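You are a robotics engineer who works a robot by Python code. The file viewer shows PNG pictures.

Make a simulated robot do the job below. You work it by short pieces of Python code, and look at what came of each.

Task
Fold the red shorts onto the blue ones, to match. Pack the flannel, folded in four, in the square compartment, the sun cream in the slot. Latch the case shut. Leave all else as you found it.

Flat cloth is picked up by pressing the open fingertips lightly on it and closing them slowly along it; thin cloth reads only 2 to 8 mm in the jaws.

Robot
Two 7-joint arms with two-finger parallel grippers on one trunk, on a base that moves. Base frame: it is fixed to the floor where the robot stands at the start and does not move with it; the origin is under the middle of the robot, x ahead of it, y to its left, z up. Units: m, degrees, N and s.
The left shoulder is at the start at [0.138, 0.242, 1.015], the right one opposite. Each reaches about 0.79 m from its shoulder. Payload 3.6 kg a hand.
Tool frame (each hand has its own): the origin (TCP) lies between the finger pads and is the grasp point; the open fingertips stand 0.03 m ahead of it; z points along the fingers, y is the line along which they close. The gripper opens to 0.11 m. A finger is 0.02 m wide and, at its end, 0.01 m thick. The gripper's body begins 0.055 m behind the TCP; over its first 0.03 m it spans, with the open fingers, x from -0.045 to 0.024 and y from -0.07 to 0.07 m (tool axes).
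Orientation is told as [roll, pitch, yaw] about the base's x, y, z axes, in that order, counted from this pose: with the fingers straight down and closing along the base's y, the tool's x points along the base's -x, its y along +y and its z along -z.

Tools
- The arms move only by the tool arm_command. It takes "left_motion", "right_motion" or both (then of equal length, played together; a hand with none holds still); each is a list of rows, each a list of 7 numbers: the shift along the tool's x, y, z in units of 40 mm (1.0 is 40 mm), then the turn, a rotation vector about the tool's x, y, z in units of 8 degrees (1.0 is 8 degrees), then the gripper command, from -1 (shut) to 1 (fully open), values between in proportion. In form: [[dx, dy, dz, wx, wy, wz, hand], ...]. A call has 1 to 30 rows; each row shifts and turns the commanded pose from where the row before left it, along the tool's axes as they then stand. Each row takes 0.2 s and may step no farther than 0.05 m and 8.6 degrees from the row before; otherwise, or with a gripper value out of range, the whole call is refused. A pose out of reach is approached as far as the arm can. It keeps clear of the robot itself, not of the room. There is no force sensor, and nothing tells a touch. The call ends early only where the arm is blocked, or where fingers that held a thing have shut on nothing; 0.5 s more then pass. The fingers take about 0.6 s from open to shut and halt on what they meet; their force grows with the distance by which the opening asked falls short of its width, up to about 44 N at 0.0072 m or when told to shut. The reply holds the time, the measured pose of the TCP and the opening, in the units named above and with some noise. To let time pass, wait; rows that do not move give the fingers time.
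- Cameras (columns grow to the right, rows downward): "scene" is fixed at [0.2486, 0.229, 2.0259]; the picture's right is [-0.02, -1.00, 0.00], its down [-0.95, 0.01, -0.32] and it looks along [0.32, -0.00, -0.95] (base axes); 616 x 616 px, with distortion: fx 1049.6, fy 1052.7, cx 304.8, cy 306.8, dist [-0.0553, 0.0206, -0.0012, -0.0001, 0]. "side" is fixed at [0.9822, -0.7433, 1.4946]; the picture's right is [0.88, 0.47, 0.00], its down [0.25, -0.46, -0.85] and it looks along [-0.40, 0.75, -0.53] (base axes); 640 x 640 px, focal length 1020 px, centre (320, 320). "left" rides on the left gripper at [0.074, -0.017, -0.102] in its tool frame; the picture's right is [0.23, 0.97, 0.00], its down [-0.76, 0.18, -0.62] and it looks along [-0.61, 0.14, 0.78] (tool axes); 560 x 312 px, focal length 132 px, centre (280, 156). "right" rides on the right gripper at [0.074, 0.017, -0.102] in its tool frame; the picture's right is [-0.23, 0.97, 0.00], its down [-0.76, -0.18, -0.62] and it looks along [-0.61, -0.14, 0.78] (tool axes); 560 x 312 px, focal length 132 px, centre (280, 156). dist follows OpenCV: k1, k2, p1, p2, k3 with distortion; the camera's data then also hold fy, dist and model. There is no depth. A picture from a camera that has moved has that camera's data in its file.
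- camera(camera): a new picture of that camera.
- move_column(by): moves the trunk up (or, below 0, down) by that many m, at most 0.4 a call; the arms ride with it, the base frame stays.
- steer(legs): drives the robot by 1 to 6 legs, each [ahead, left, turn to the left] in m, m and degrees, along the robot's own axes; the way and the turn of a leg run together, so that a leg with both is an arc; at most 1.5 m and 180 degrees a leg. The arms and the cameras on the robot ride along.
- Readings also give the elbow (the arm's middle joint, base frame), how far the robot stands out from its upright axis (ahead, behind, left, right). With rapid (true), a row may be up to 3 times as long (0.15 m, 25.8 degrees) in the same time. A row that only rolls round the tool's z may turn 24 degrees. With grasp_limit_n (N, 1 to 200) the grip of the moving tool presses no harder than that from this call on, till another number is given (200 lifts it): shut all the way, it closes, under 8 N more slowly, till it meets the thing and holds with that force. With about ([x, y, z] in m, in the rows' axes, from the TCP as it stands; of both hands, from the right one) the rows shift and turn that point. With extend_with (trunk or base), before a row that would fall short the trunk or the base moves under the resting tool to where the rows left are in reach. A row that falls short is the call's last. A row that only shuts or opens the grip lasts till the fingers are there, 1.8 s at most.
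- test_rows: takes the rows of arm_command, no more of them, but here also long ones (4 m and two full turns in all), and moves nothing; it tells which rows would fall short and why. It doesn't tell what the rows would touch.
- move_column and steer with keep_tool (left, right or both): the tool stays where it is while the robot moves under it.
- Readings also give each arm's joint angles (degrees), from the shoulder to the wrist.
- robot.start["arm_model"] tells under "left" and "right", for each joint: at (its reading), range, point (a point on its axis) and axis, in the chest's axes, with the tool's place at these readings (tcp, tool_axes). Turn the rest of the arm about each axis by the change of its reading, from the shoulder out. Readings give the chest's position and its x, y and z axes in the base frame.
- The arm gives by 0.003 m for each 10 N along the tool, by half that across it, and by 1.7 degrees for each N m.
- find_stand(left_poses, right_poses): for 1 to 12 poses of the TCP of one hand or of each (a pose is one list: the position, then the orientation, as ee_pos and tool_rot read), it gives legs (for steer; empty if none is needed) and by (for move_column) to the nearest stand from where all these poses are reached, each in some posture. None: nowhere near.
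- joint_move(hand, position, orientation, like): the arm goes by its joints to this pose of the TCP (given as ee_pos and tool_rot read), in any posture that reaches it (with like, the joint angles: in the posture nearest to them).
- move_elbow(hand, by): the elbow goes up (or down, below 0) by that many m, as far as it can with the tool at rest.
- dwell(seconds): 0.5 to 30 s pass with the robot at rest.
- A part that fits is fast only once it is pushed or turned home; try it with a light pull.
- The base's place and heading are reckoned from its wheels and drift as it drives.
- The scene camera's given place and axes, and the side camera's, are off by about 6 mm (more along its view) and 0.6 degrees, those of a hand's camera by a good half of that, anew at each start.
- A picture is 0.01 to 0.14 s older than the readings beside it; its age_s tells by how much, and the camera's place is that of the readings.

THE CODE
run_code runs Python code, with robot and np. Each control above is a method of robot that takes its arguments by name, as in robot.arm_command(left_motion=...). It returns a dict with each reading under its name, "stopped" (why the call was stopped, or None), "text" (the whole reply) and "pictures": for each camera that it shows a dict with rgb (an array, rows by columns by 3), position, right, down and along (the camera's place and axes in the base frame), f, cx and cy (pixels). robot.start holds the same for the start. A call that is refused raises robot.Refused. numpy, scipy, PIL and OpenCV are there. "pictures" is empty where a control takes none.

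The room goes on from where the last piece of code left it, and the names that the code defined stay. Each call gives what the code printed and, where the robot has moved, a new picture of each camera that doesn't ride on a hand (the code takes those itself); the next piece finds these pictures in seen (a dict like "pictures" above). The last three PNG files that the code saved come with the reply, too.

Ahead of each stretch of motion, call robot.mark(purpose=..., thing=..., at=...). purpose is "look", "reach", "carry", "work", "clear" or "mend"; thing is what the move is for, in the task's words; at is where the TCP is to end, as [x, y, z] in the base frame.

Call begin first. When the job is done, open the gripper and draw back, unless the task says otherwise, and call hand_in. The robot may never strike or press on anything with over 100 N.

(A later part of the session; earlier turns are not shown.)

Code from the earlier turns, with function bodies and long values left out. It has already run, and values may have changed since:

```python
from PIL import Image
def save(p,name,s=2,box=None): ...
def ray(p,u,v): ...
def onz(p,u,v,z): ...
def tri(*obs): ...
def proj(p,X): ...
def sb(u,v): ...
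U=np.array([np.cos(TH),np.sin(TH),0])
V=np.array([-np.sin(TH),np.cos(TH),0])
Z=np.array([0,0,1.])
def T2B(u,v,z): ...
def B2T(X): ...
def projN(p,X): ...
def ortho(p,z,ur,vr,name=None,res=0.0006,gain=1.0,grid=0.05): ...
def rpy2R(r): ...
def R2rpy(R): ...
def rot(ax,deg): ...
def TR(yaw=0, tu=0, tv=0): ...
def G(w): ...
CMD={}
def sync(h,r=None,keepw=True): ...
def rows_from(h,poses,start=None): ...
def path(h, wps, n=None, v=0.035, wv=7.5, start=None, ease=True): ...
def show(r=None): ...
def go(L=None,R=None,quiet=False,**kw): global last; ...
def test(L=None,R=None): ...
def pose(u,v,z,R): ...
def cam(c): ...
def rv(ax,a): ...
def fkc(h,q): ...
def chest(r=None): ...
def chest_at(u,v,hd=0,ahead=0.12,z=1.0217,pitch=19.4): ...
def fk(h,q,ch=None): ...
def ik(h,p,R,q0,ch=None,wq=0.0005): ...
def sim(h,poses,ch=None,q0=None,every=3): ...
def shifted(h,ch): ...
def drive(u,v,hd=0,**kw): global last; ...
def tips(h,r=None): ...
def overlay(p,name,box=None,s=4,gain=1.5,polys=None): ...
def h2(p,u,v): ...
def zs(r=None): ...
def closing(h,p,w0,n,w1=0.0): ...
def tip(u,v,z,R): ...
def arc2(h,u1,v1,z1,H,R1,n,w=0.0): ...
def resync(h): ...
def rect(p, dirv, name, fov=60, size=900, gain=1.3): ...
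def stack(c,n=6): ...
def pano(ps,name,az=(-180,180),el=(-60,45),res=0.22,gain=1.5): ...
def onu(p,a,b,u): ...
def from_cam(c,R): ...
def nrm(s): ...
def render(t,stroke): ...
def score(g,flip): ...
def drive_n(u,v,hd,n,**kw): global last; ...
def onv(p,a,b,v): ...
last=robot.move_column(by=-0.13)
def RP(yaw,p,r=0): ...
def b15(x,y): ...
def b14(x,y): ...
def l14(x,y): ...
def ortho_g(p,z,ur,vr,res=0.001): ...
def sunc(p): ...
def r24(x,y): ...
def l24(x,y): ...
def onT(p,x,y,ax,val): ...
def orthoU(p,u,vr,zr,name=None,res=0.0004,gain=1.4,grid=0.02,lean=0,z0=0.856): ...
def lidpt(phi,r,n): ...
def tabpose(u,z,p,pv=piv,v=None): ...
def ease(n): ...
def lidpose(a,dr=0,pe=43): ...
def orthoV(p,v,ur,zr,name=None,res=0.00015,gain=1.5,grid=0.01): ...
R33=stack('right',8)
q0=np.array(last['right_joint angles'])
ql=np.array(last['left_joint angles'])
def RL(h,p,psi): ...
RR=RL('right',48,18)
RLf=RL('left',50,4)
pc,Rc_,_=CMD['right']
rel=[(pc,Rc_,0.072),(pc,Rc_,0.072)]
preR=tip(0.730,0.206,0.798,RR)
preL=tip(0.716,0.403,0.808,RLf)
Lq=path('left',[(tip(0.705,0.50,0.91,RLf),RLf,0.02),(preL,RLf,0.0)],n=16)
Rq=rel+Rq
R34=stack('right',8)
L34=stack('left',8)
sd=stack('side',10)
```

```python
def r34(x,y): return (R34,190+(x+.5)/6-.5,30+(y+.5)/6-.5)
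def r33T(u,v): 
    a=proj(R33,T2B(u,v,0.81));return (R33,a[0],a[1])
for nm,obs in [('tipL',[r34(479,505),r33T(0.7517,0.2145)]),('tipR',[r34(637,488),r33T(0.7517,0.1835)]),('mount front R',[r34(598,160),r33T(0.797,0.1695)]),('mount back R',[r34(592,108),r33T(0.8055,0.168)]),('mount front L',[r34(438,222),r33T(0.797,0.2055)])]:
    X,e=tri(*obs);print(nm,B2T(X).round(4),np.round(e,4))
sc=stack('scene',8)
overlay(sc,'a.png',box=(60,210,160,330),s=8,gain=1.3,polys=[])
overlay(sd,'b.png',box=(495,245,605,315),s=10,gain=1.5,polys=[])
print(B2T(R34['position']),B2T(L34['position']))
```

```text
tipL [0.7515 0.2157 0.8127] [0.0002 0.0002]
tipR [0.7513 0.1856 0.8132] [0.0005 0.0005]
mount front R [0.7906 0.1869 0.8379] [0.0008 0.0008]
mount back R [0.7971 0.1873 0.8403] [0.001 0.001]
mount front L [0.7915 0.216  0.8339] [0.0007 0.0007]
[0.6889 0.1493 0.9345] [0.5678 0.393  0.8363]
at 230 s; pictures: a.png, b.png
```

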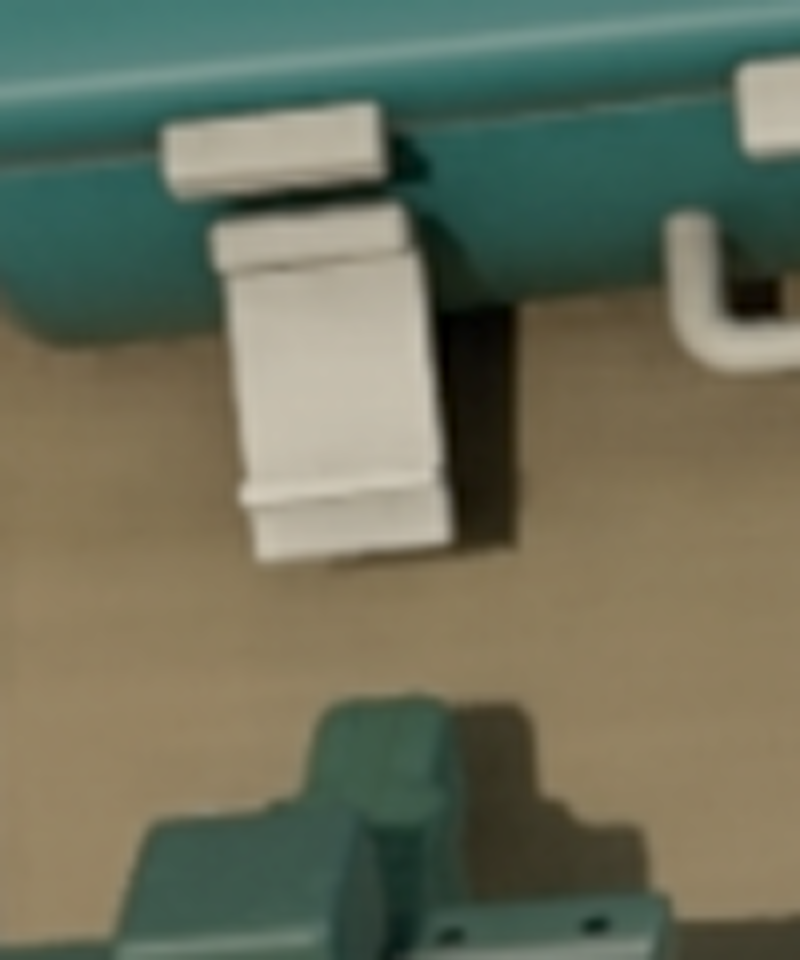

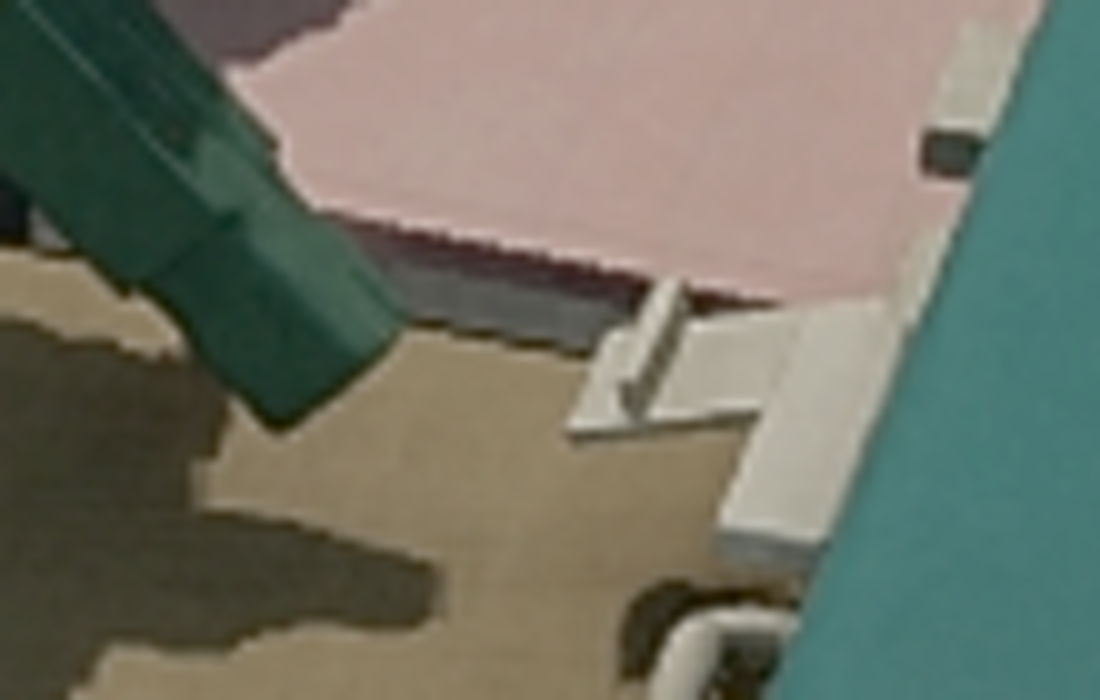

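```python
def scz(x,y): return (sc,60+(x+.5)/8-.5,210+(y+.5)/8-.5)
def sdz(x,y): return (sd,495+(x+.5)/10-.5,245+(y+.5)/10-.5)
Xl,e=tri(scz(354,551),sdz(588,385));print('latch tip mid',B2T(Xl).round(4),np.round(e,4))
Xr,e=tri(scz(452,543),sdz(568,432));print('latch tip right',B2T(Xr).round(4),np.round(e,4))
Xa,e=tri(scz(388,697),sdz(392,305));print('finger A',B2T(Xa).round(4),np.round(e,4))
pL=np.array(last['left_ee_pos']);RLm=rpy2R(last['left_tool_rot'])
Ap=pL+RLm@np.array([-0.01,0,0.029]);print('pred A',B2T(Ap).round(4),'latch in left frame',B2T(Xl-Xa+Ap).round(4))
overlay(sd,'b.png',box=(495,245,605,315),s=10,gain=1.5,polys=[[pL+RLm@np.array([x,y,0.03])+(Xa-Ap) for x,y in [(-.01,-.01),(.01,-.01),(.01,.01),(-.01,.01)]]])
def l34(x,y): return (L34,190+(x+.5)/6-.5,30+(y+.5)/6-.5)
print('case bottom edge',[onT(*l34(x,y),2,0.782).round(4) for x,y in [(100,490),(400,562),(700,648)]])
print('tab',[onT(*l34(225,835),0,u_).round(4) for u_ in (0.78,0.79)],'seam',[onT(*l34(350,822),0,u_).round(4) for u_ in (0.79,0.80)])
```

```text
latch tip mid [0.7394 0.4    0.8118] [0.0026 0.0026]
latch tip right [0.7393 0.385  0.8122] [0.0022 0.0022]
finger A [0.7122 0.3947 0.8209] [0.0021 0.0021]
pred A [0.7209 0.4023 0.8171] latch in left frame [0.7481 0.4075 0.808 ]
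case bottom edge [array([0.7913, 0.278 , 0.782 ]), array([0.7881, 0.3611, 0.782 ]), array([0.8014, 0.4525, 0.782 ])]
tab [array([0.78  , 0.3351, 0.8646]), array([0.79  , 0.3323, 0.8659])] seam [array([0.79  , 0.3641, 0.8552]), array([0.8   , 0.3628, 0.8561])]
at 230 s; pictures: b.png
```

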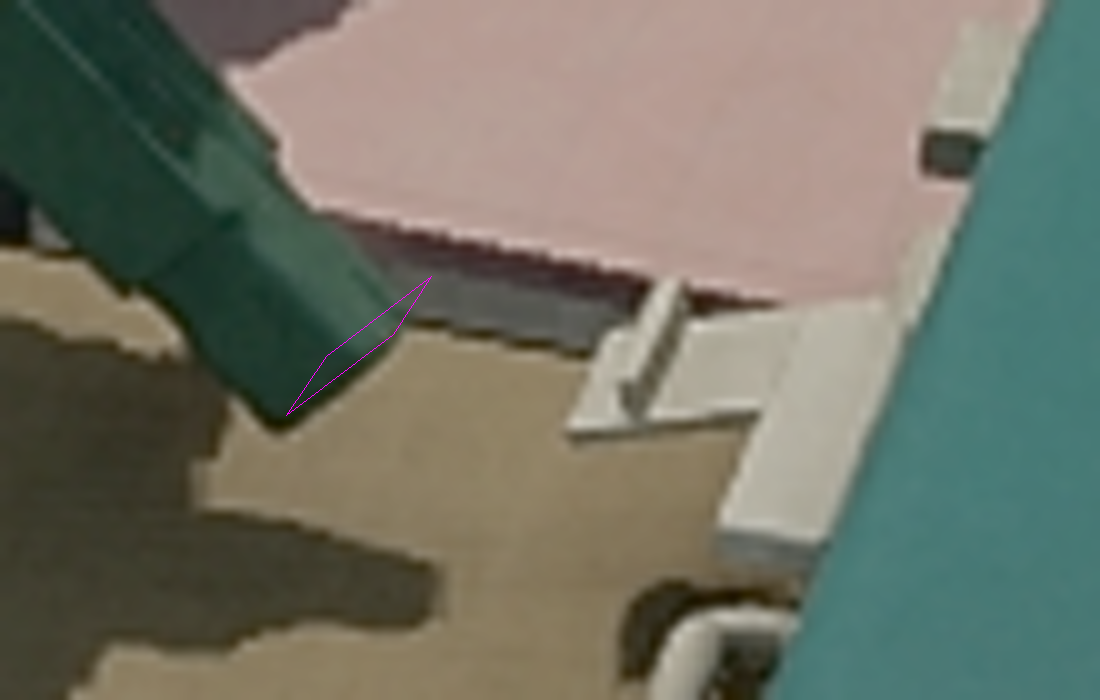

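```python
TRs=np.array([0.7511,0.2045,0.789]);TLs=np.array([0.750,0.407,0.7915])
Rq=path('right',[(tip(TRs[0]-0.010,TRs[1],TRs[2]+0.001,RR),RR,0.0),(tip(*TRs,RR),RR,0.0)],n=6)
Lq=path('left',[(tip(TLs[0]-0.013,TLs[1],TLs[2]+0.002,RLf),RLf,0.0),(tip(*TLs,RLf),RLf,0.0)],n=6)
t=test(Lq,Rq)
if 'every row' in t['text']:
    robot.mark(purpose='reach',thing='case latches',at=[float(x) for x in Rq[-1][0]])
    go(Lq,Rq,grasp_limit_n=200)
    sd=stack('side',10)
    a=orthoV(sd,0.18,(0.70,0.82),(0.77,0.88),None);b=orthoV(sd,0.38,(0.70,0.82),(0.77,0.88),None)
    Image.fromarray(np.hstack([a,b])).save('a.png')
    R35=stack('right',6);overlay(R35,'b.png',box=(220,60,340,170),s=7,gain=1.3)
```

```text
every row is in reach
left T [0.727  0.4081 0.8107] err mm [-0.1 -1.  -0. ] rot [-4.5, -49.9, 5.9] w 0.0 q [91.5, -7.3, -103.5, 91.9, 59.5, -105.5, 139.1] elbow [0.6074 0.704  0.9948]
right T [0.7292 0.1953 0.8078] err mm [-0.7  0.1 -0.3] rot [-17.9, 48.0, -174.5] w 0.0 q [84.6, 83.6, -98.0, 122.1, -155.5, 27.9, 59.2] elbow [ 0.3845 -0.023   1.0481]
t 232.0 base [0.1476, 0.5375, 6.7] chest [0.2452, 0.5493, 1.0786] stopped None
at 232 s; pictures: scene, side, a.png, b.png
```

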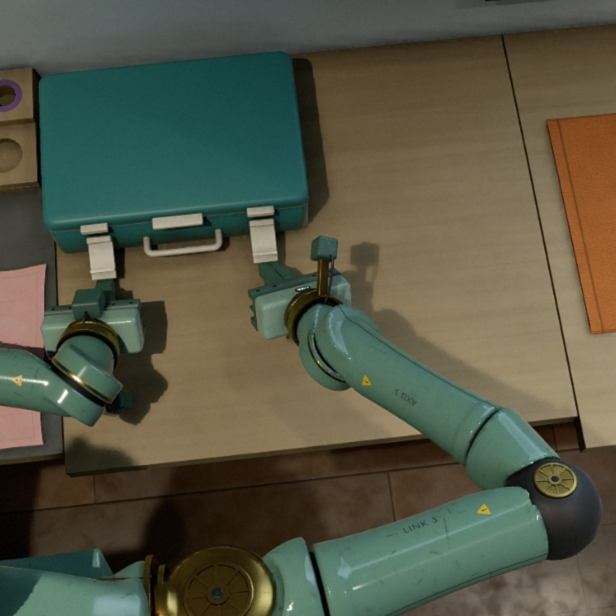

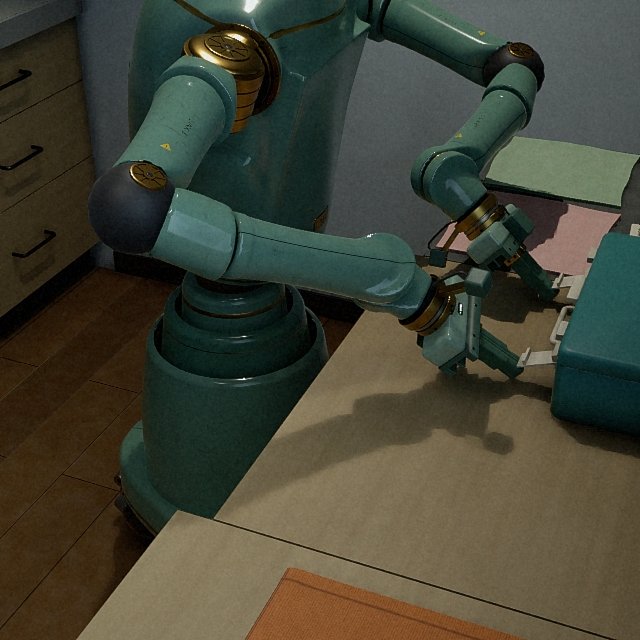

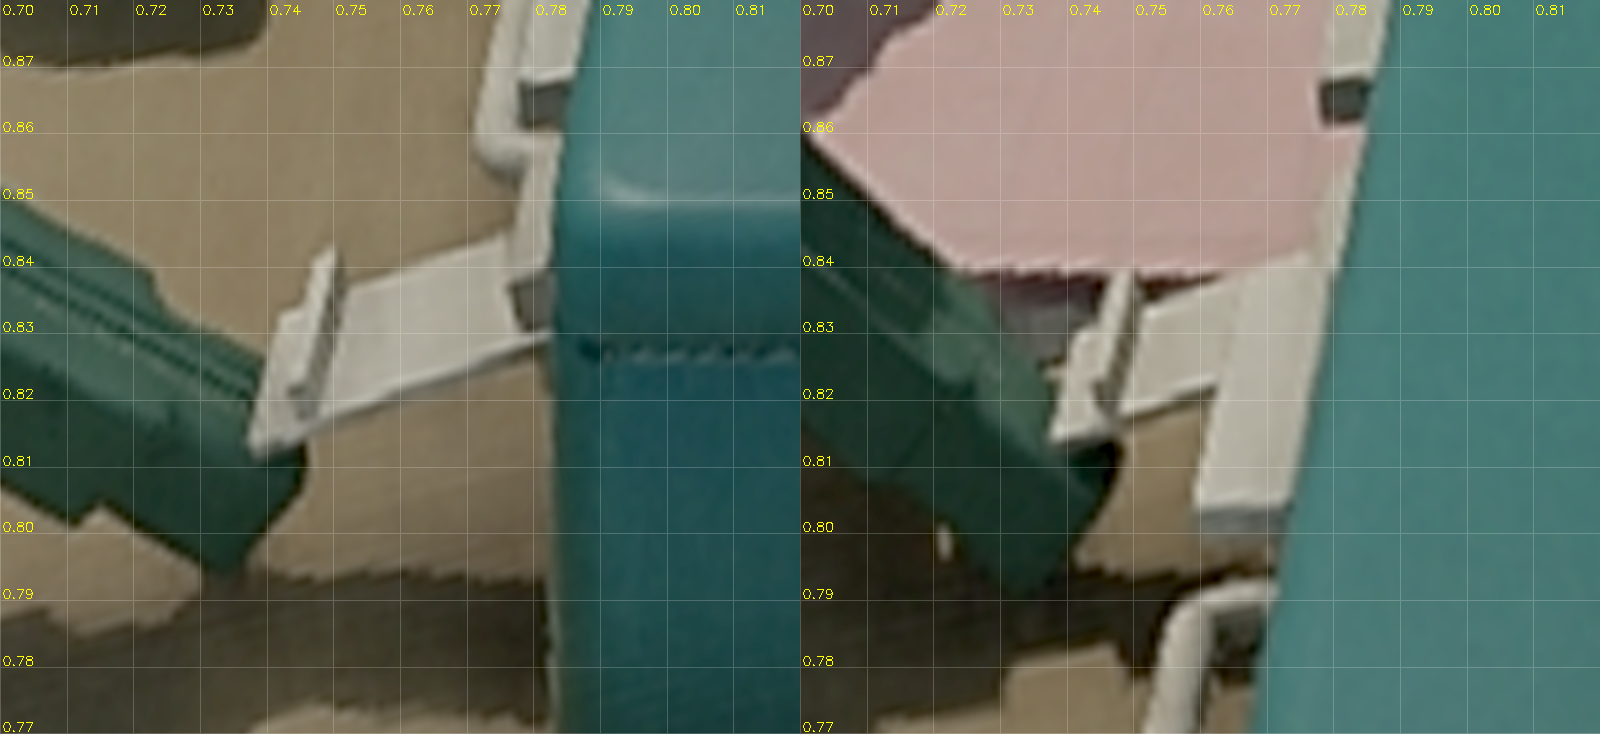

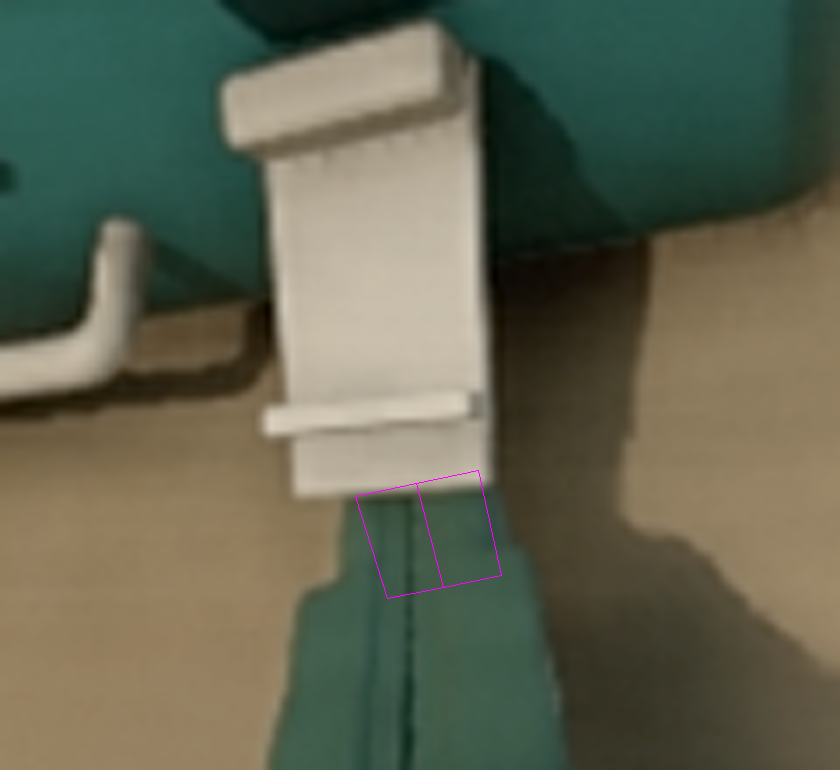

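```python
def KK(th,s):
    t=np.radians(th);return s*np.array([-np.cos(t),np.sin(t)])+0.0075*np.array([-np.sin(t),-np.cos(t)])
def Tarc(T0,th,du=0.0):
    d=KK(min(th,42),0.049)-KK(-20,0.049)
    if th>42: d=d+KK(th,0.039)-KK(42,0.039)
    bias=0.0022+0.001*np.clip((th+20)/20,0,1)*np.clip((70-th)/30,0,1)
    return np.array([T0[0]+d[0]+bias+du,T0[1],T0[2]+d[1]])
ths=[-19,-14,-6,3,13,24,36,48,58,66,70]
TR2=TRs+np.array([0,0.002,0])
Rq=[(tip(*Tarc(TR2,t_),RR),RR,0.0) for t_ in ths];Lq=[(tip(*Tarc(TLs,t_),RLf),RLf,0.0) for t_ in ths]
t=test(Lq,Rq)
if 'every row' in t['text']:
    robot.mark(purpose='work',thing='case latches',at=[float(x) for x in tip(*Tarc(TR2,90),RR)])
    go(Lq,Rq)
    sd=stack('side',10)
    a=orthoV(sd,0.18,(0.72,0.84),(0.80,0.91),None);b=orthoV(sd,0.38,(0.72,0.84),(0.80,0.91),None)
    Image.fromarray(np.hstack([a,b])).save('a.png')
    R36=stack('right',6);overlay(R36,'b.png',box=(220,60,340,170),s=7,gain=1.3)
```

```text
every row is in reach
left T [0.745  0.4079 0.8761] err mm [ 0.1 -1.2  0.8] rot [-4.4, -49.9, 5.8] w 0.0 q [98.2, -6.3, -97.5, 93.0, 67.2, -107.7, 135.2] elbow [0.6159 0.7092 1.034 ]
right T [0.7465 0.1976 0.8722] err mm [-1.3  0.3 -0.5] rot [-18.1, 48.0, -174.8] w 0.0 q [91.8, 84.6, -92.4, 123.8, -136.5, 36.6, 41.5] elbow [ 0.3823 -0.0248  1.06  ]
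t 234.6 base [0.1476, 0.5375, 6.7] chest [0.2449, 0.5493, 1.0793] stopped None
at 235 s; pictures: scene, side, a.png, b.png
```

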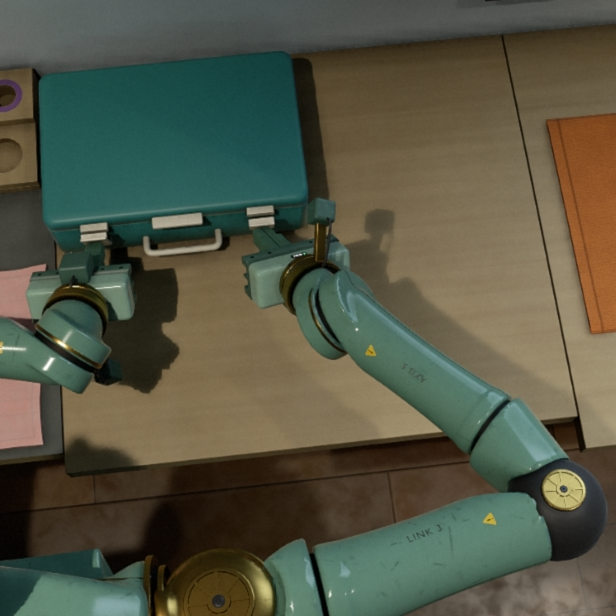

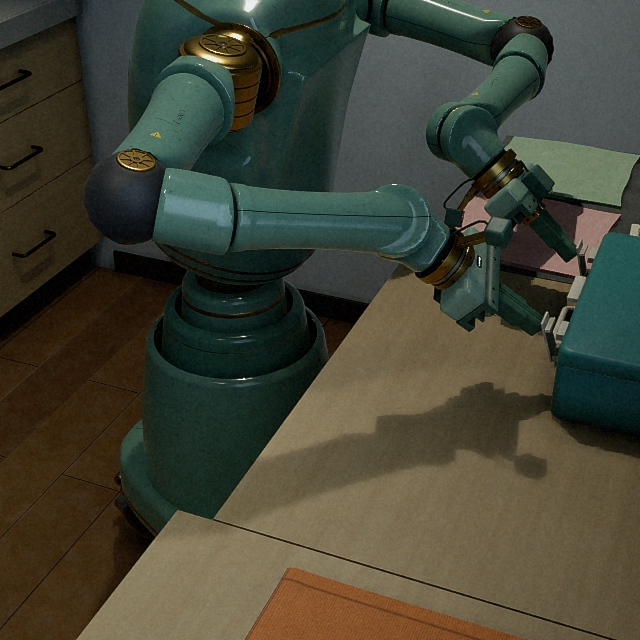

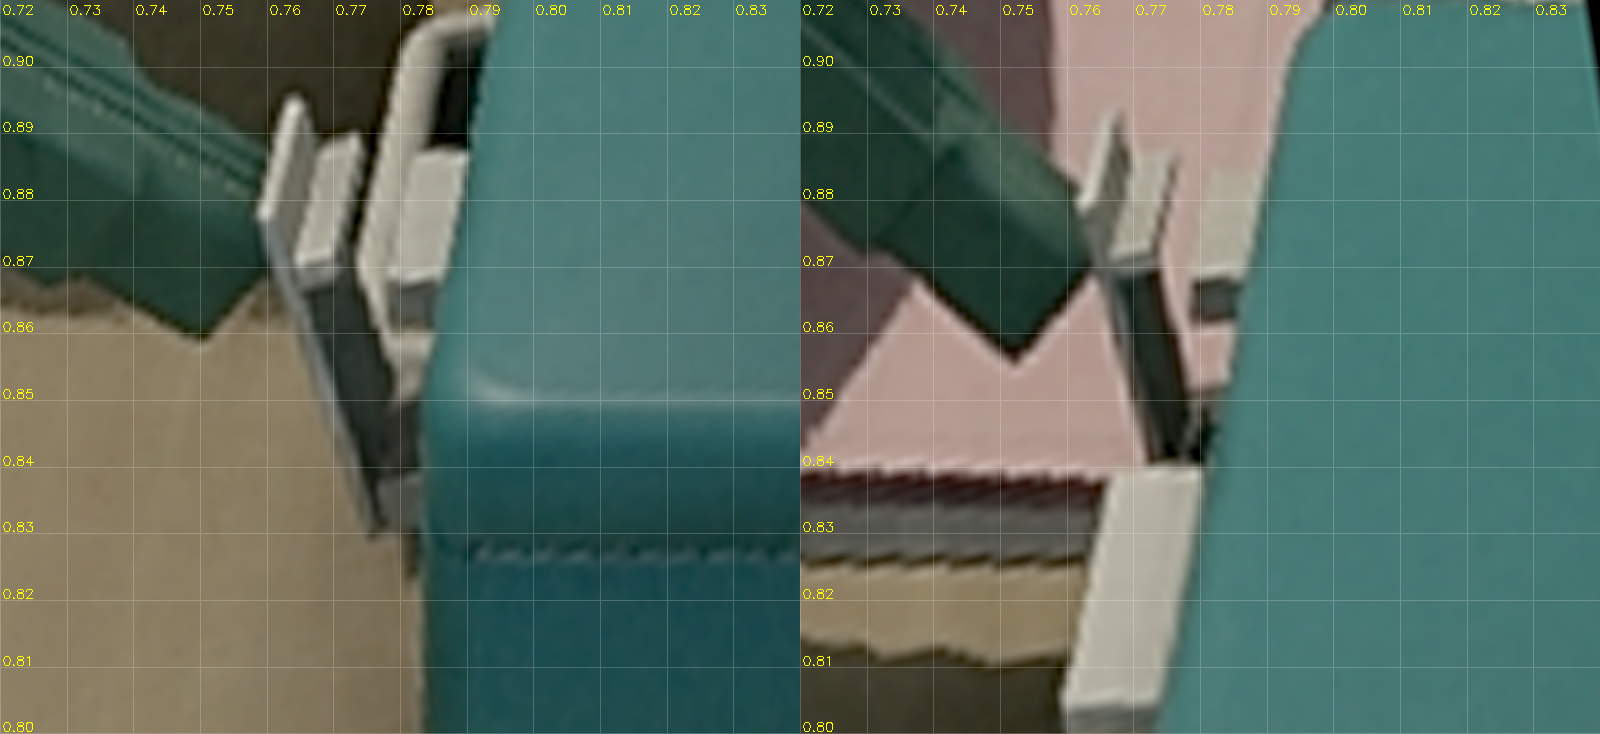

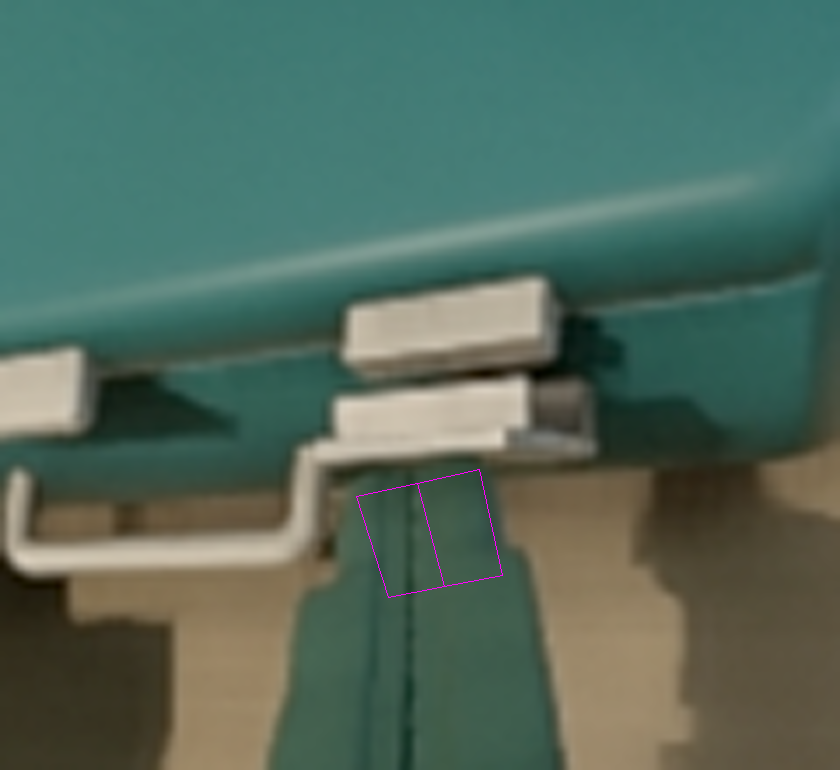

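```python
pR=CMD['right'][0].copy();pL=CMD['left'][0].copy()
fr=[0.25,0.55,0.8,0.95,1,1,1,1,1];fl=[0,0,0,0,0.25,0.55,0.8,0.95,1]
dR=U*0.0155+Z*0.002;dL=U*0.0140+Z*0.001
go([(pL+dL*f,RLf,0.0) for f in fl],[(pR+dR*f,RR,0.0) for f in fr])
sd=stack('side',10)
a=orthoV(sd,0.18,(0.72,0.84),(0.80,0.91),None);b=orthoV(sd,0.38,(0.72,0.84),(0.80,0.91),None)
Image.fromarray(np.hstack([a,b])).save('a.png')
R37=stack('right',6);overlay(R37,'b.png',box=(220,60,340,170),s=7,gain=1.3)
```

```text
left T [0.7567 0.4083 0.8771] err mm [-2.2 -0.8  0.8] rot [-4.5, -49.7, 5.8] w 0.0 q [98.2, -6.1, -97.0, 90.7, 66.2, -105.0, 132.2] elbow [0.6159 0.7092 1.034 ]
right T [0.7617 0.1977 0.8747] err mm [-1.6  0.5  0. ] rot [-18.1, 48.0, -174.8] w 0.0 q [92.1, 82.3, -91.7, 120.8, -134.1, 36.9, 39.4] elbow [ 0.3947 -0.0218  1.0581]
t 236.9 base [0.1476, 0.5375, 6.7] chest [0.244, 0.5495, 1.0794] stopped None
at 237 s; pictures: scene, side, a.png, b.png
```

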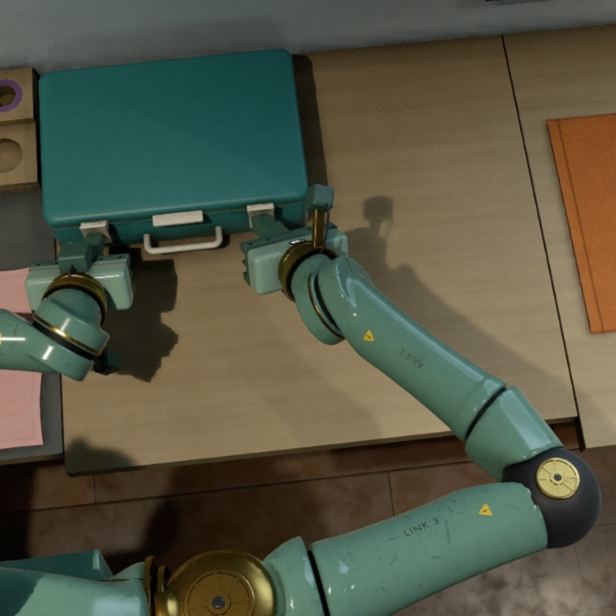

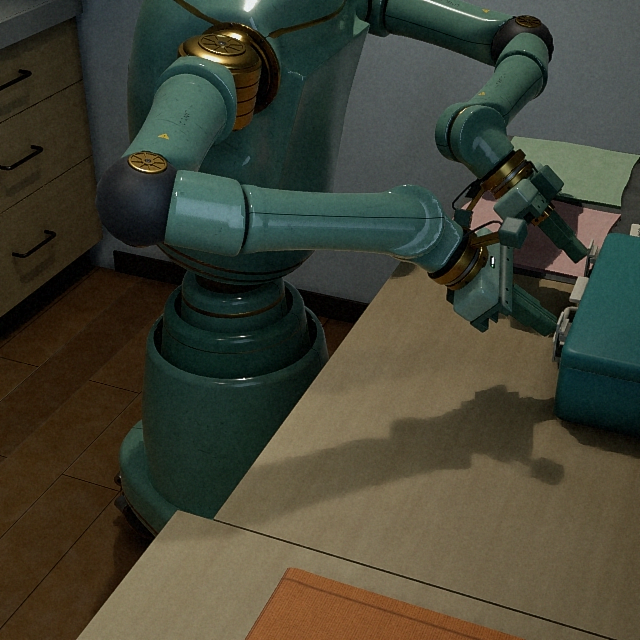

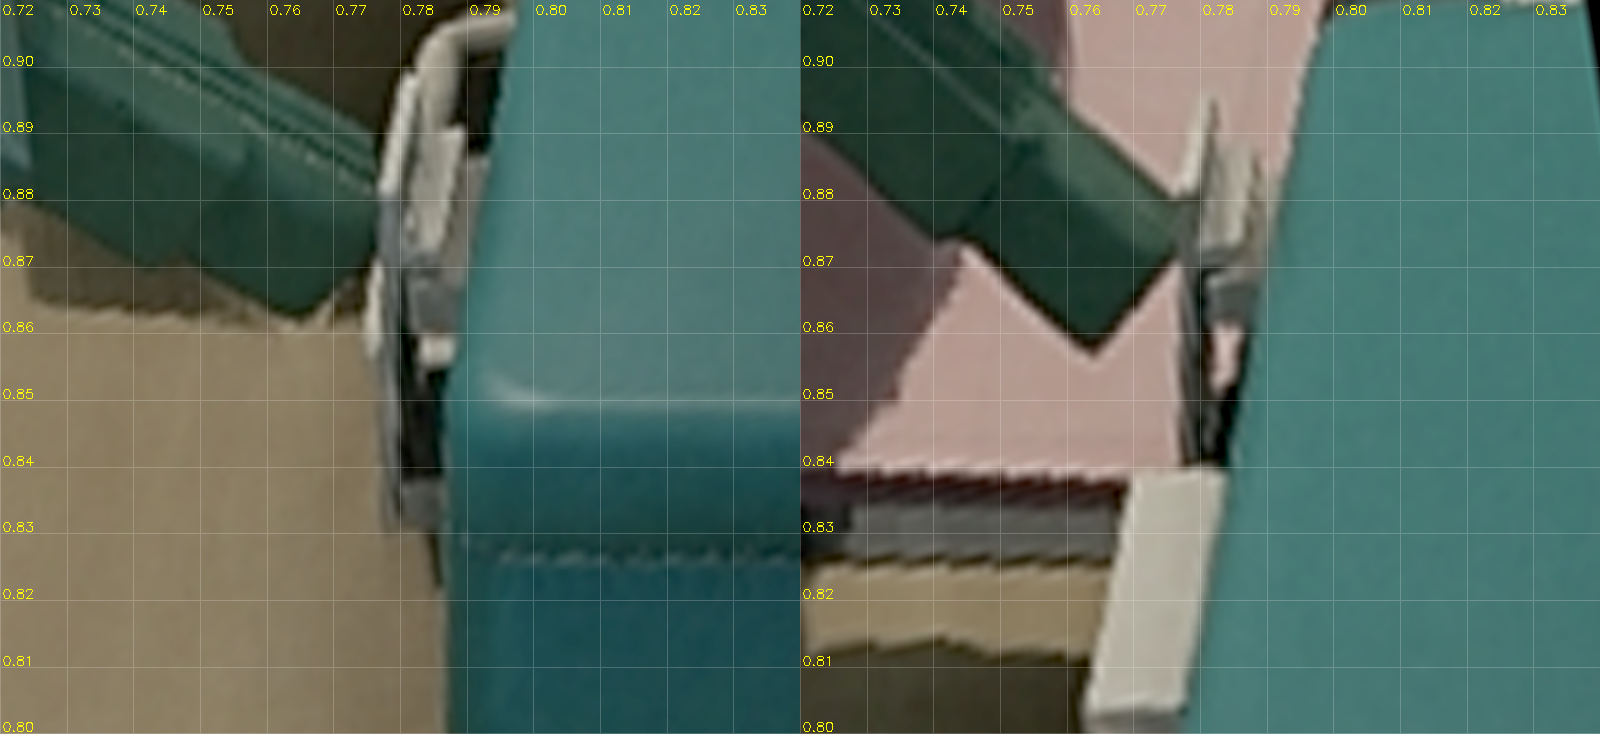

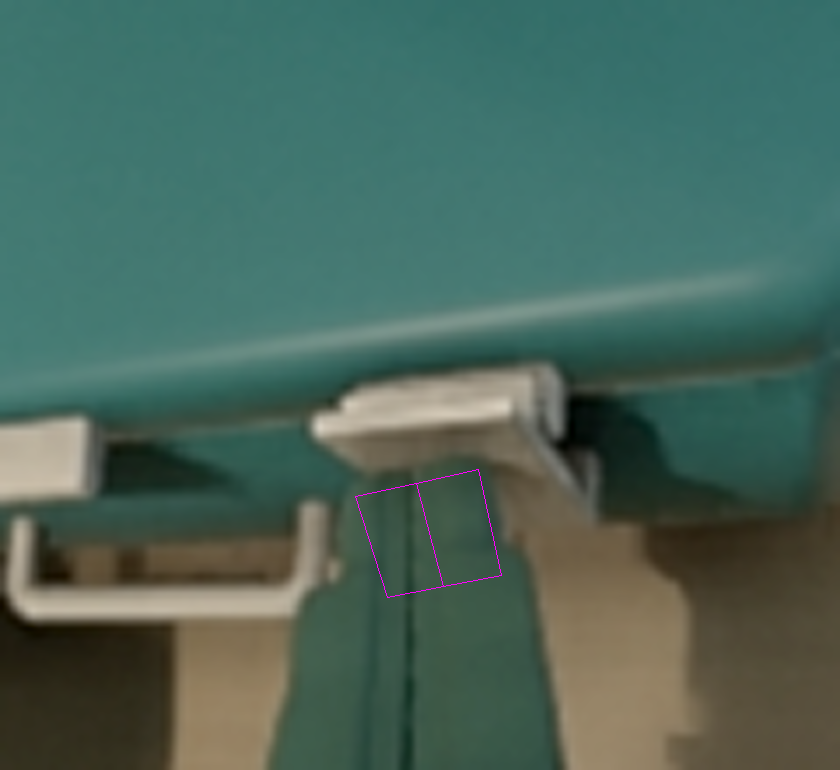

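```python
Pt,Rt,_=lidpose(2.5,dr=0.0015,pe=41);Pt=Pt+U*0.0045-Z*0.0015
pR=CMD['right'][0].copy();pL=CMD['left'][0].copy()
Rq=path('right',[(pR-U*0.018+Z*0.005,RR,0.01),(Pt-Rt[:,2]*0.028-U*0.008-V*0.01,Rt,0.078),(Pt,Rt,0.076)],n=13)
RLe=TR(-5,45,0)
Lq=path('left',[(pL-U*0.025+Z*0.015+V*0.005,RLf,0.015),(T2B(0.66,0.62,1.0),RLe,0.09)],n=13)
t=test(Lq,Rq);print(min(np.linalg.norm(a[0]-b[0]) for a,b in zip(Lq,Rq)))
for p_,_,w_ in Rq: print(B2T(p_+_[:,2]*0.03).round(3),round(w_,3))
```

```text
every row is in reach
0.2141402890849963
[0.776 0.206 0.857] 0.004
[0.766 0.206 0.861] 0.011
[0.765 0.21  0.864] 0.02
[0.765 0.22  0.867] 0.029
[0.765 0.234 0.871] 0.038
[0.766 0.251 0.874] 0.047
[0.767 0.267 0.877] 0.056
[0.768 0.282 0.878] 0.065
[0.768 0.293 0.879] 0.074
[0.77  0.299 0.878] 0.078
[0.78  0.303 0.87 ] 0.077
[0.79  0.305 0.862] 0.076
[0.795 0.306 0.858] 0.076
at 237 s; pictures: scene, side
```

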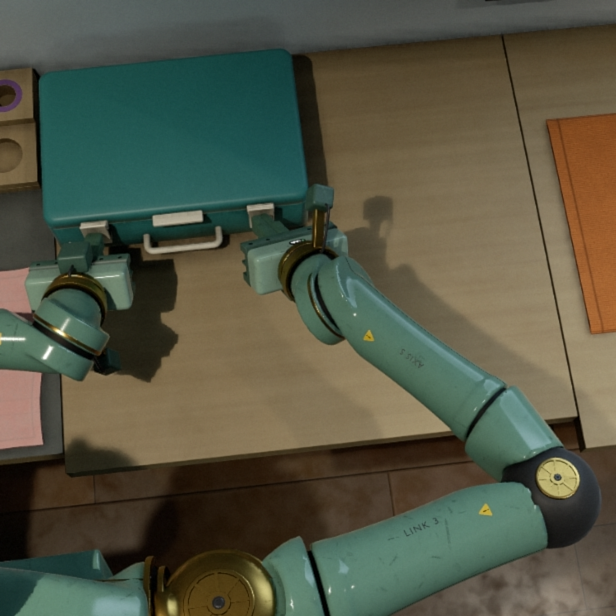

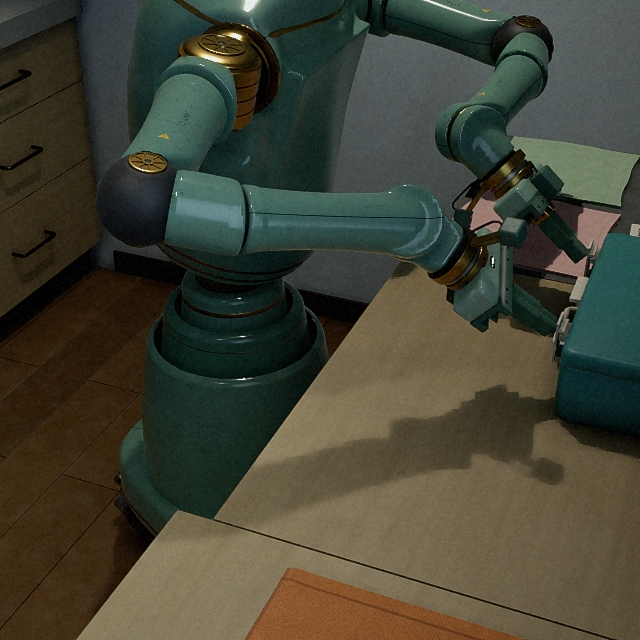

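```python
robot.mark(purpose='reach',thing='case lid',at=[float(x) for x in Pt])
go(Lq,Rq)
sd=stack('side',10);sd0=sd
a=orthoV(sd,0.18,(0.72,0.84),(0.80,0.91),None);b=orthoV(sd,0.38,(0.72,0.84),(0.80,0.91),None)
Image.fromarray(np.hstack([a,b])).save('a.png')
R38=stack('right',6);overlay(R38,'b.png',box=(160,70,440,180),s=5,gain=1.3)
```

```text
left T [0.6601 0.6192 1.0001] err mm [ 0.1 -0.8  0.1] rot [4.8, -45.0, -1.7] w 0.0899 q [116.0, 30.3, -85.9, 138.9, 104.9, -127.0, 143.3] elbow [0.5855 0.9031 1.132 ]
right T [0.7741 0.3069 0.8805] err mm [-1.2  0.9 -0.4] rot [0.1, 41.0, -174.3] w 0.0781 q [102.3, 55.0, -97.1, 123.9, -162.0, 85.7, 54.6] elbow [0.526  0.0478 1.0619]
t 240.0 base [0.1476, 0.5375, 6.6] chest [0.2444, 0.5492, 1.0805] stopped None
at 240 s; pictures: scene, side, a.png, b.png
```

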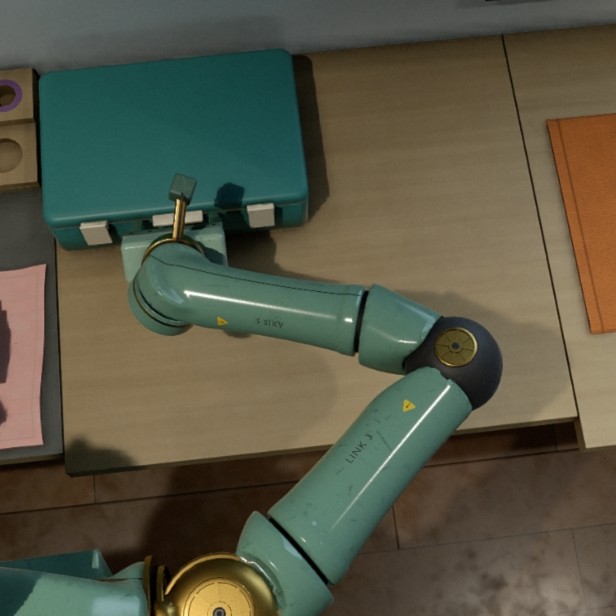

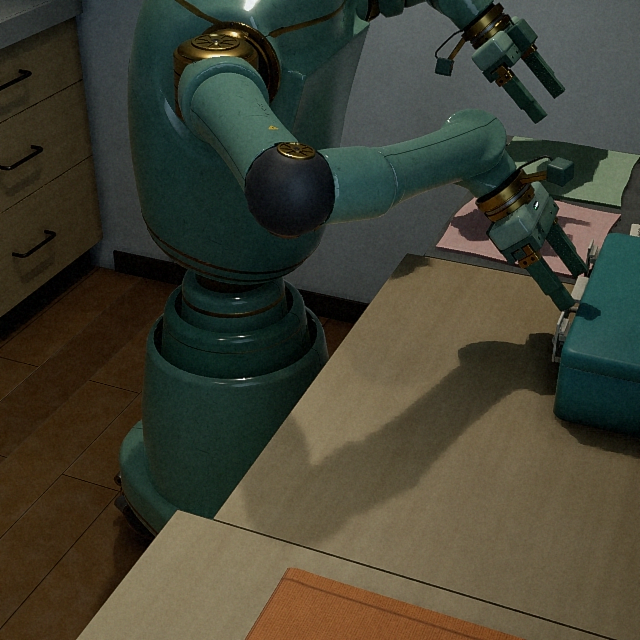

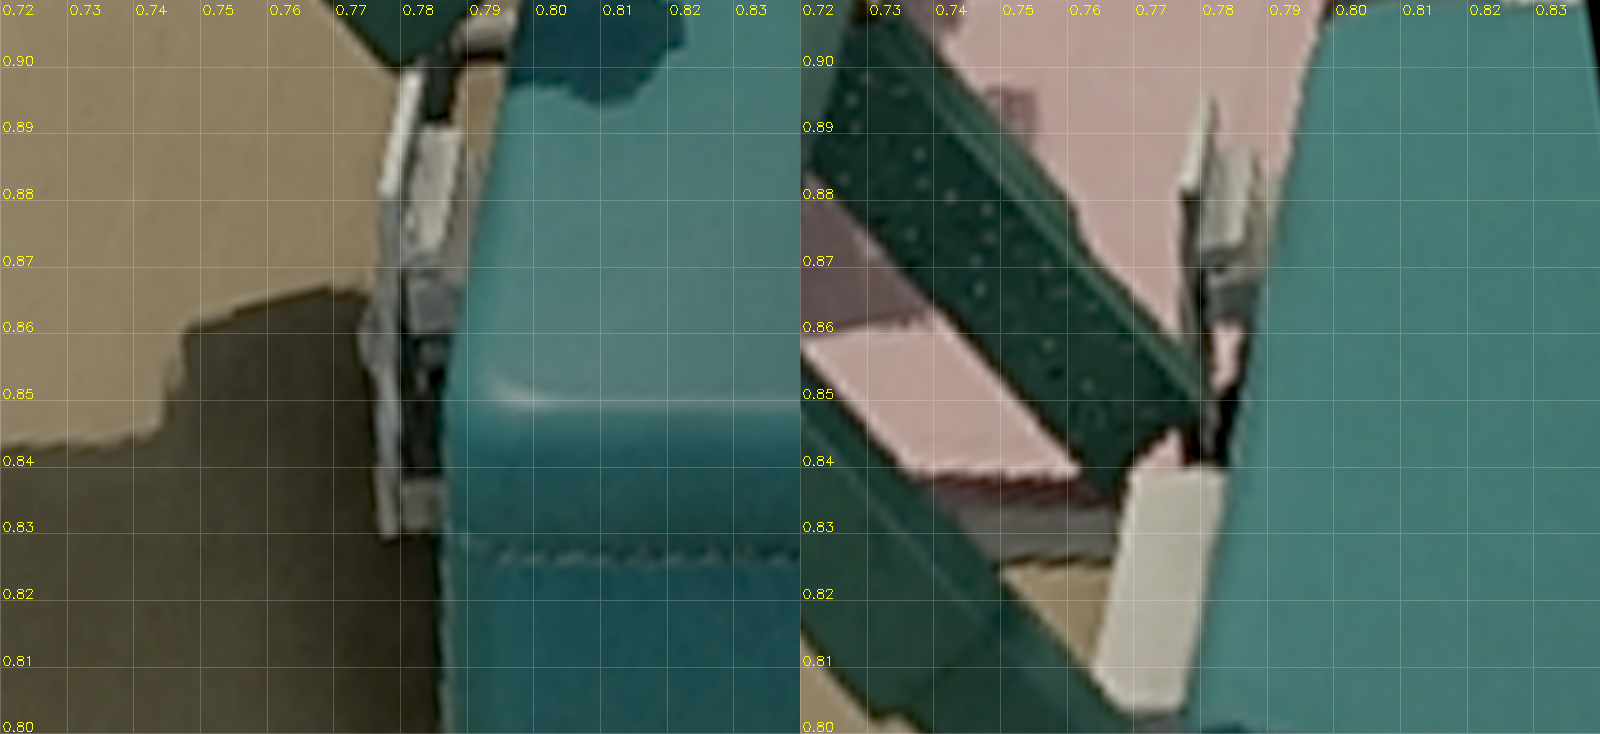

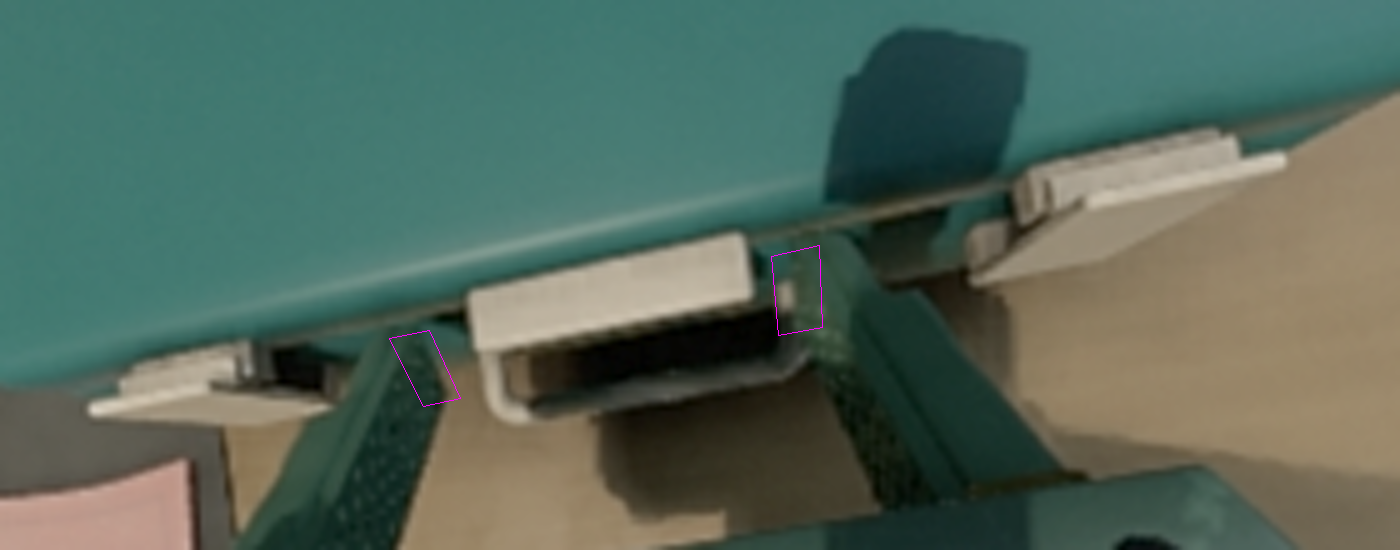

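```python
robot.mark(purpose='work',thing='case lid',at=[float(x) for x in Pt+Z*0.006])
Pt2=Pt-V*0.0008
go(None,[(Pt2,Rt,0.064),(Pt2,Rt,0.0)],grasp_limit_n=10,quiet=True);print(last['right_gripper_width'],zs())
go(None,[(Pt2+Z*z_,Rt,0.0) for z_ in (0.002,0.004,0.006)])
sd=stack('side',10)
a=orthoV(sd0,0.18,(0.76,0.86),(0.74,0.91),None,res=0.00018);b=orthoV(sd,0.18,(0.76,0.86),(0.74,0.91),None,res=0.00018)
Image.fromarray(np.hstack([a,b])).save('a.png')
R39=stack('right',6);overlay(R39,'b.png',box=(160,70,440,180),s=5,gain=1.3)
```

```text
0.0598 [np.float64(0.2), np.float64(-0.1)]
left T [0.661  0.6192 1.0001] err mm [ 1.  -0.8  0.1] rot [4.9, -45.0, -1.6] w 0.0899 q [116.2, 30.2, -85.9, 138.9, 105.1, -127.1, 143.5] elbow [0.5852 0.9033 1.1328]
right T [0.7753 0.3054 0.8841] err mm [ 0.1  0.2 -2.8] rot [0.2, 40.8, -174.3] w 0.0598 q [102.7, 55.2, -96.7, 123.8, -161.1, 86.0, 53.9] elbow [0.5258 0.0469 1.0641]
t 242.5 base [0.1476, 0.5375, 6.7] chest [0.2452, 0.5496, 1.0801] stopped None
at 243 s; pictures: scene, side, a.png, b.png
```

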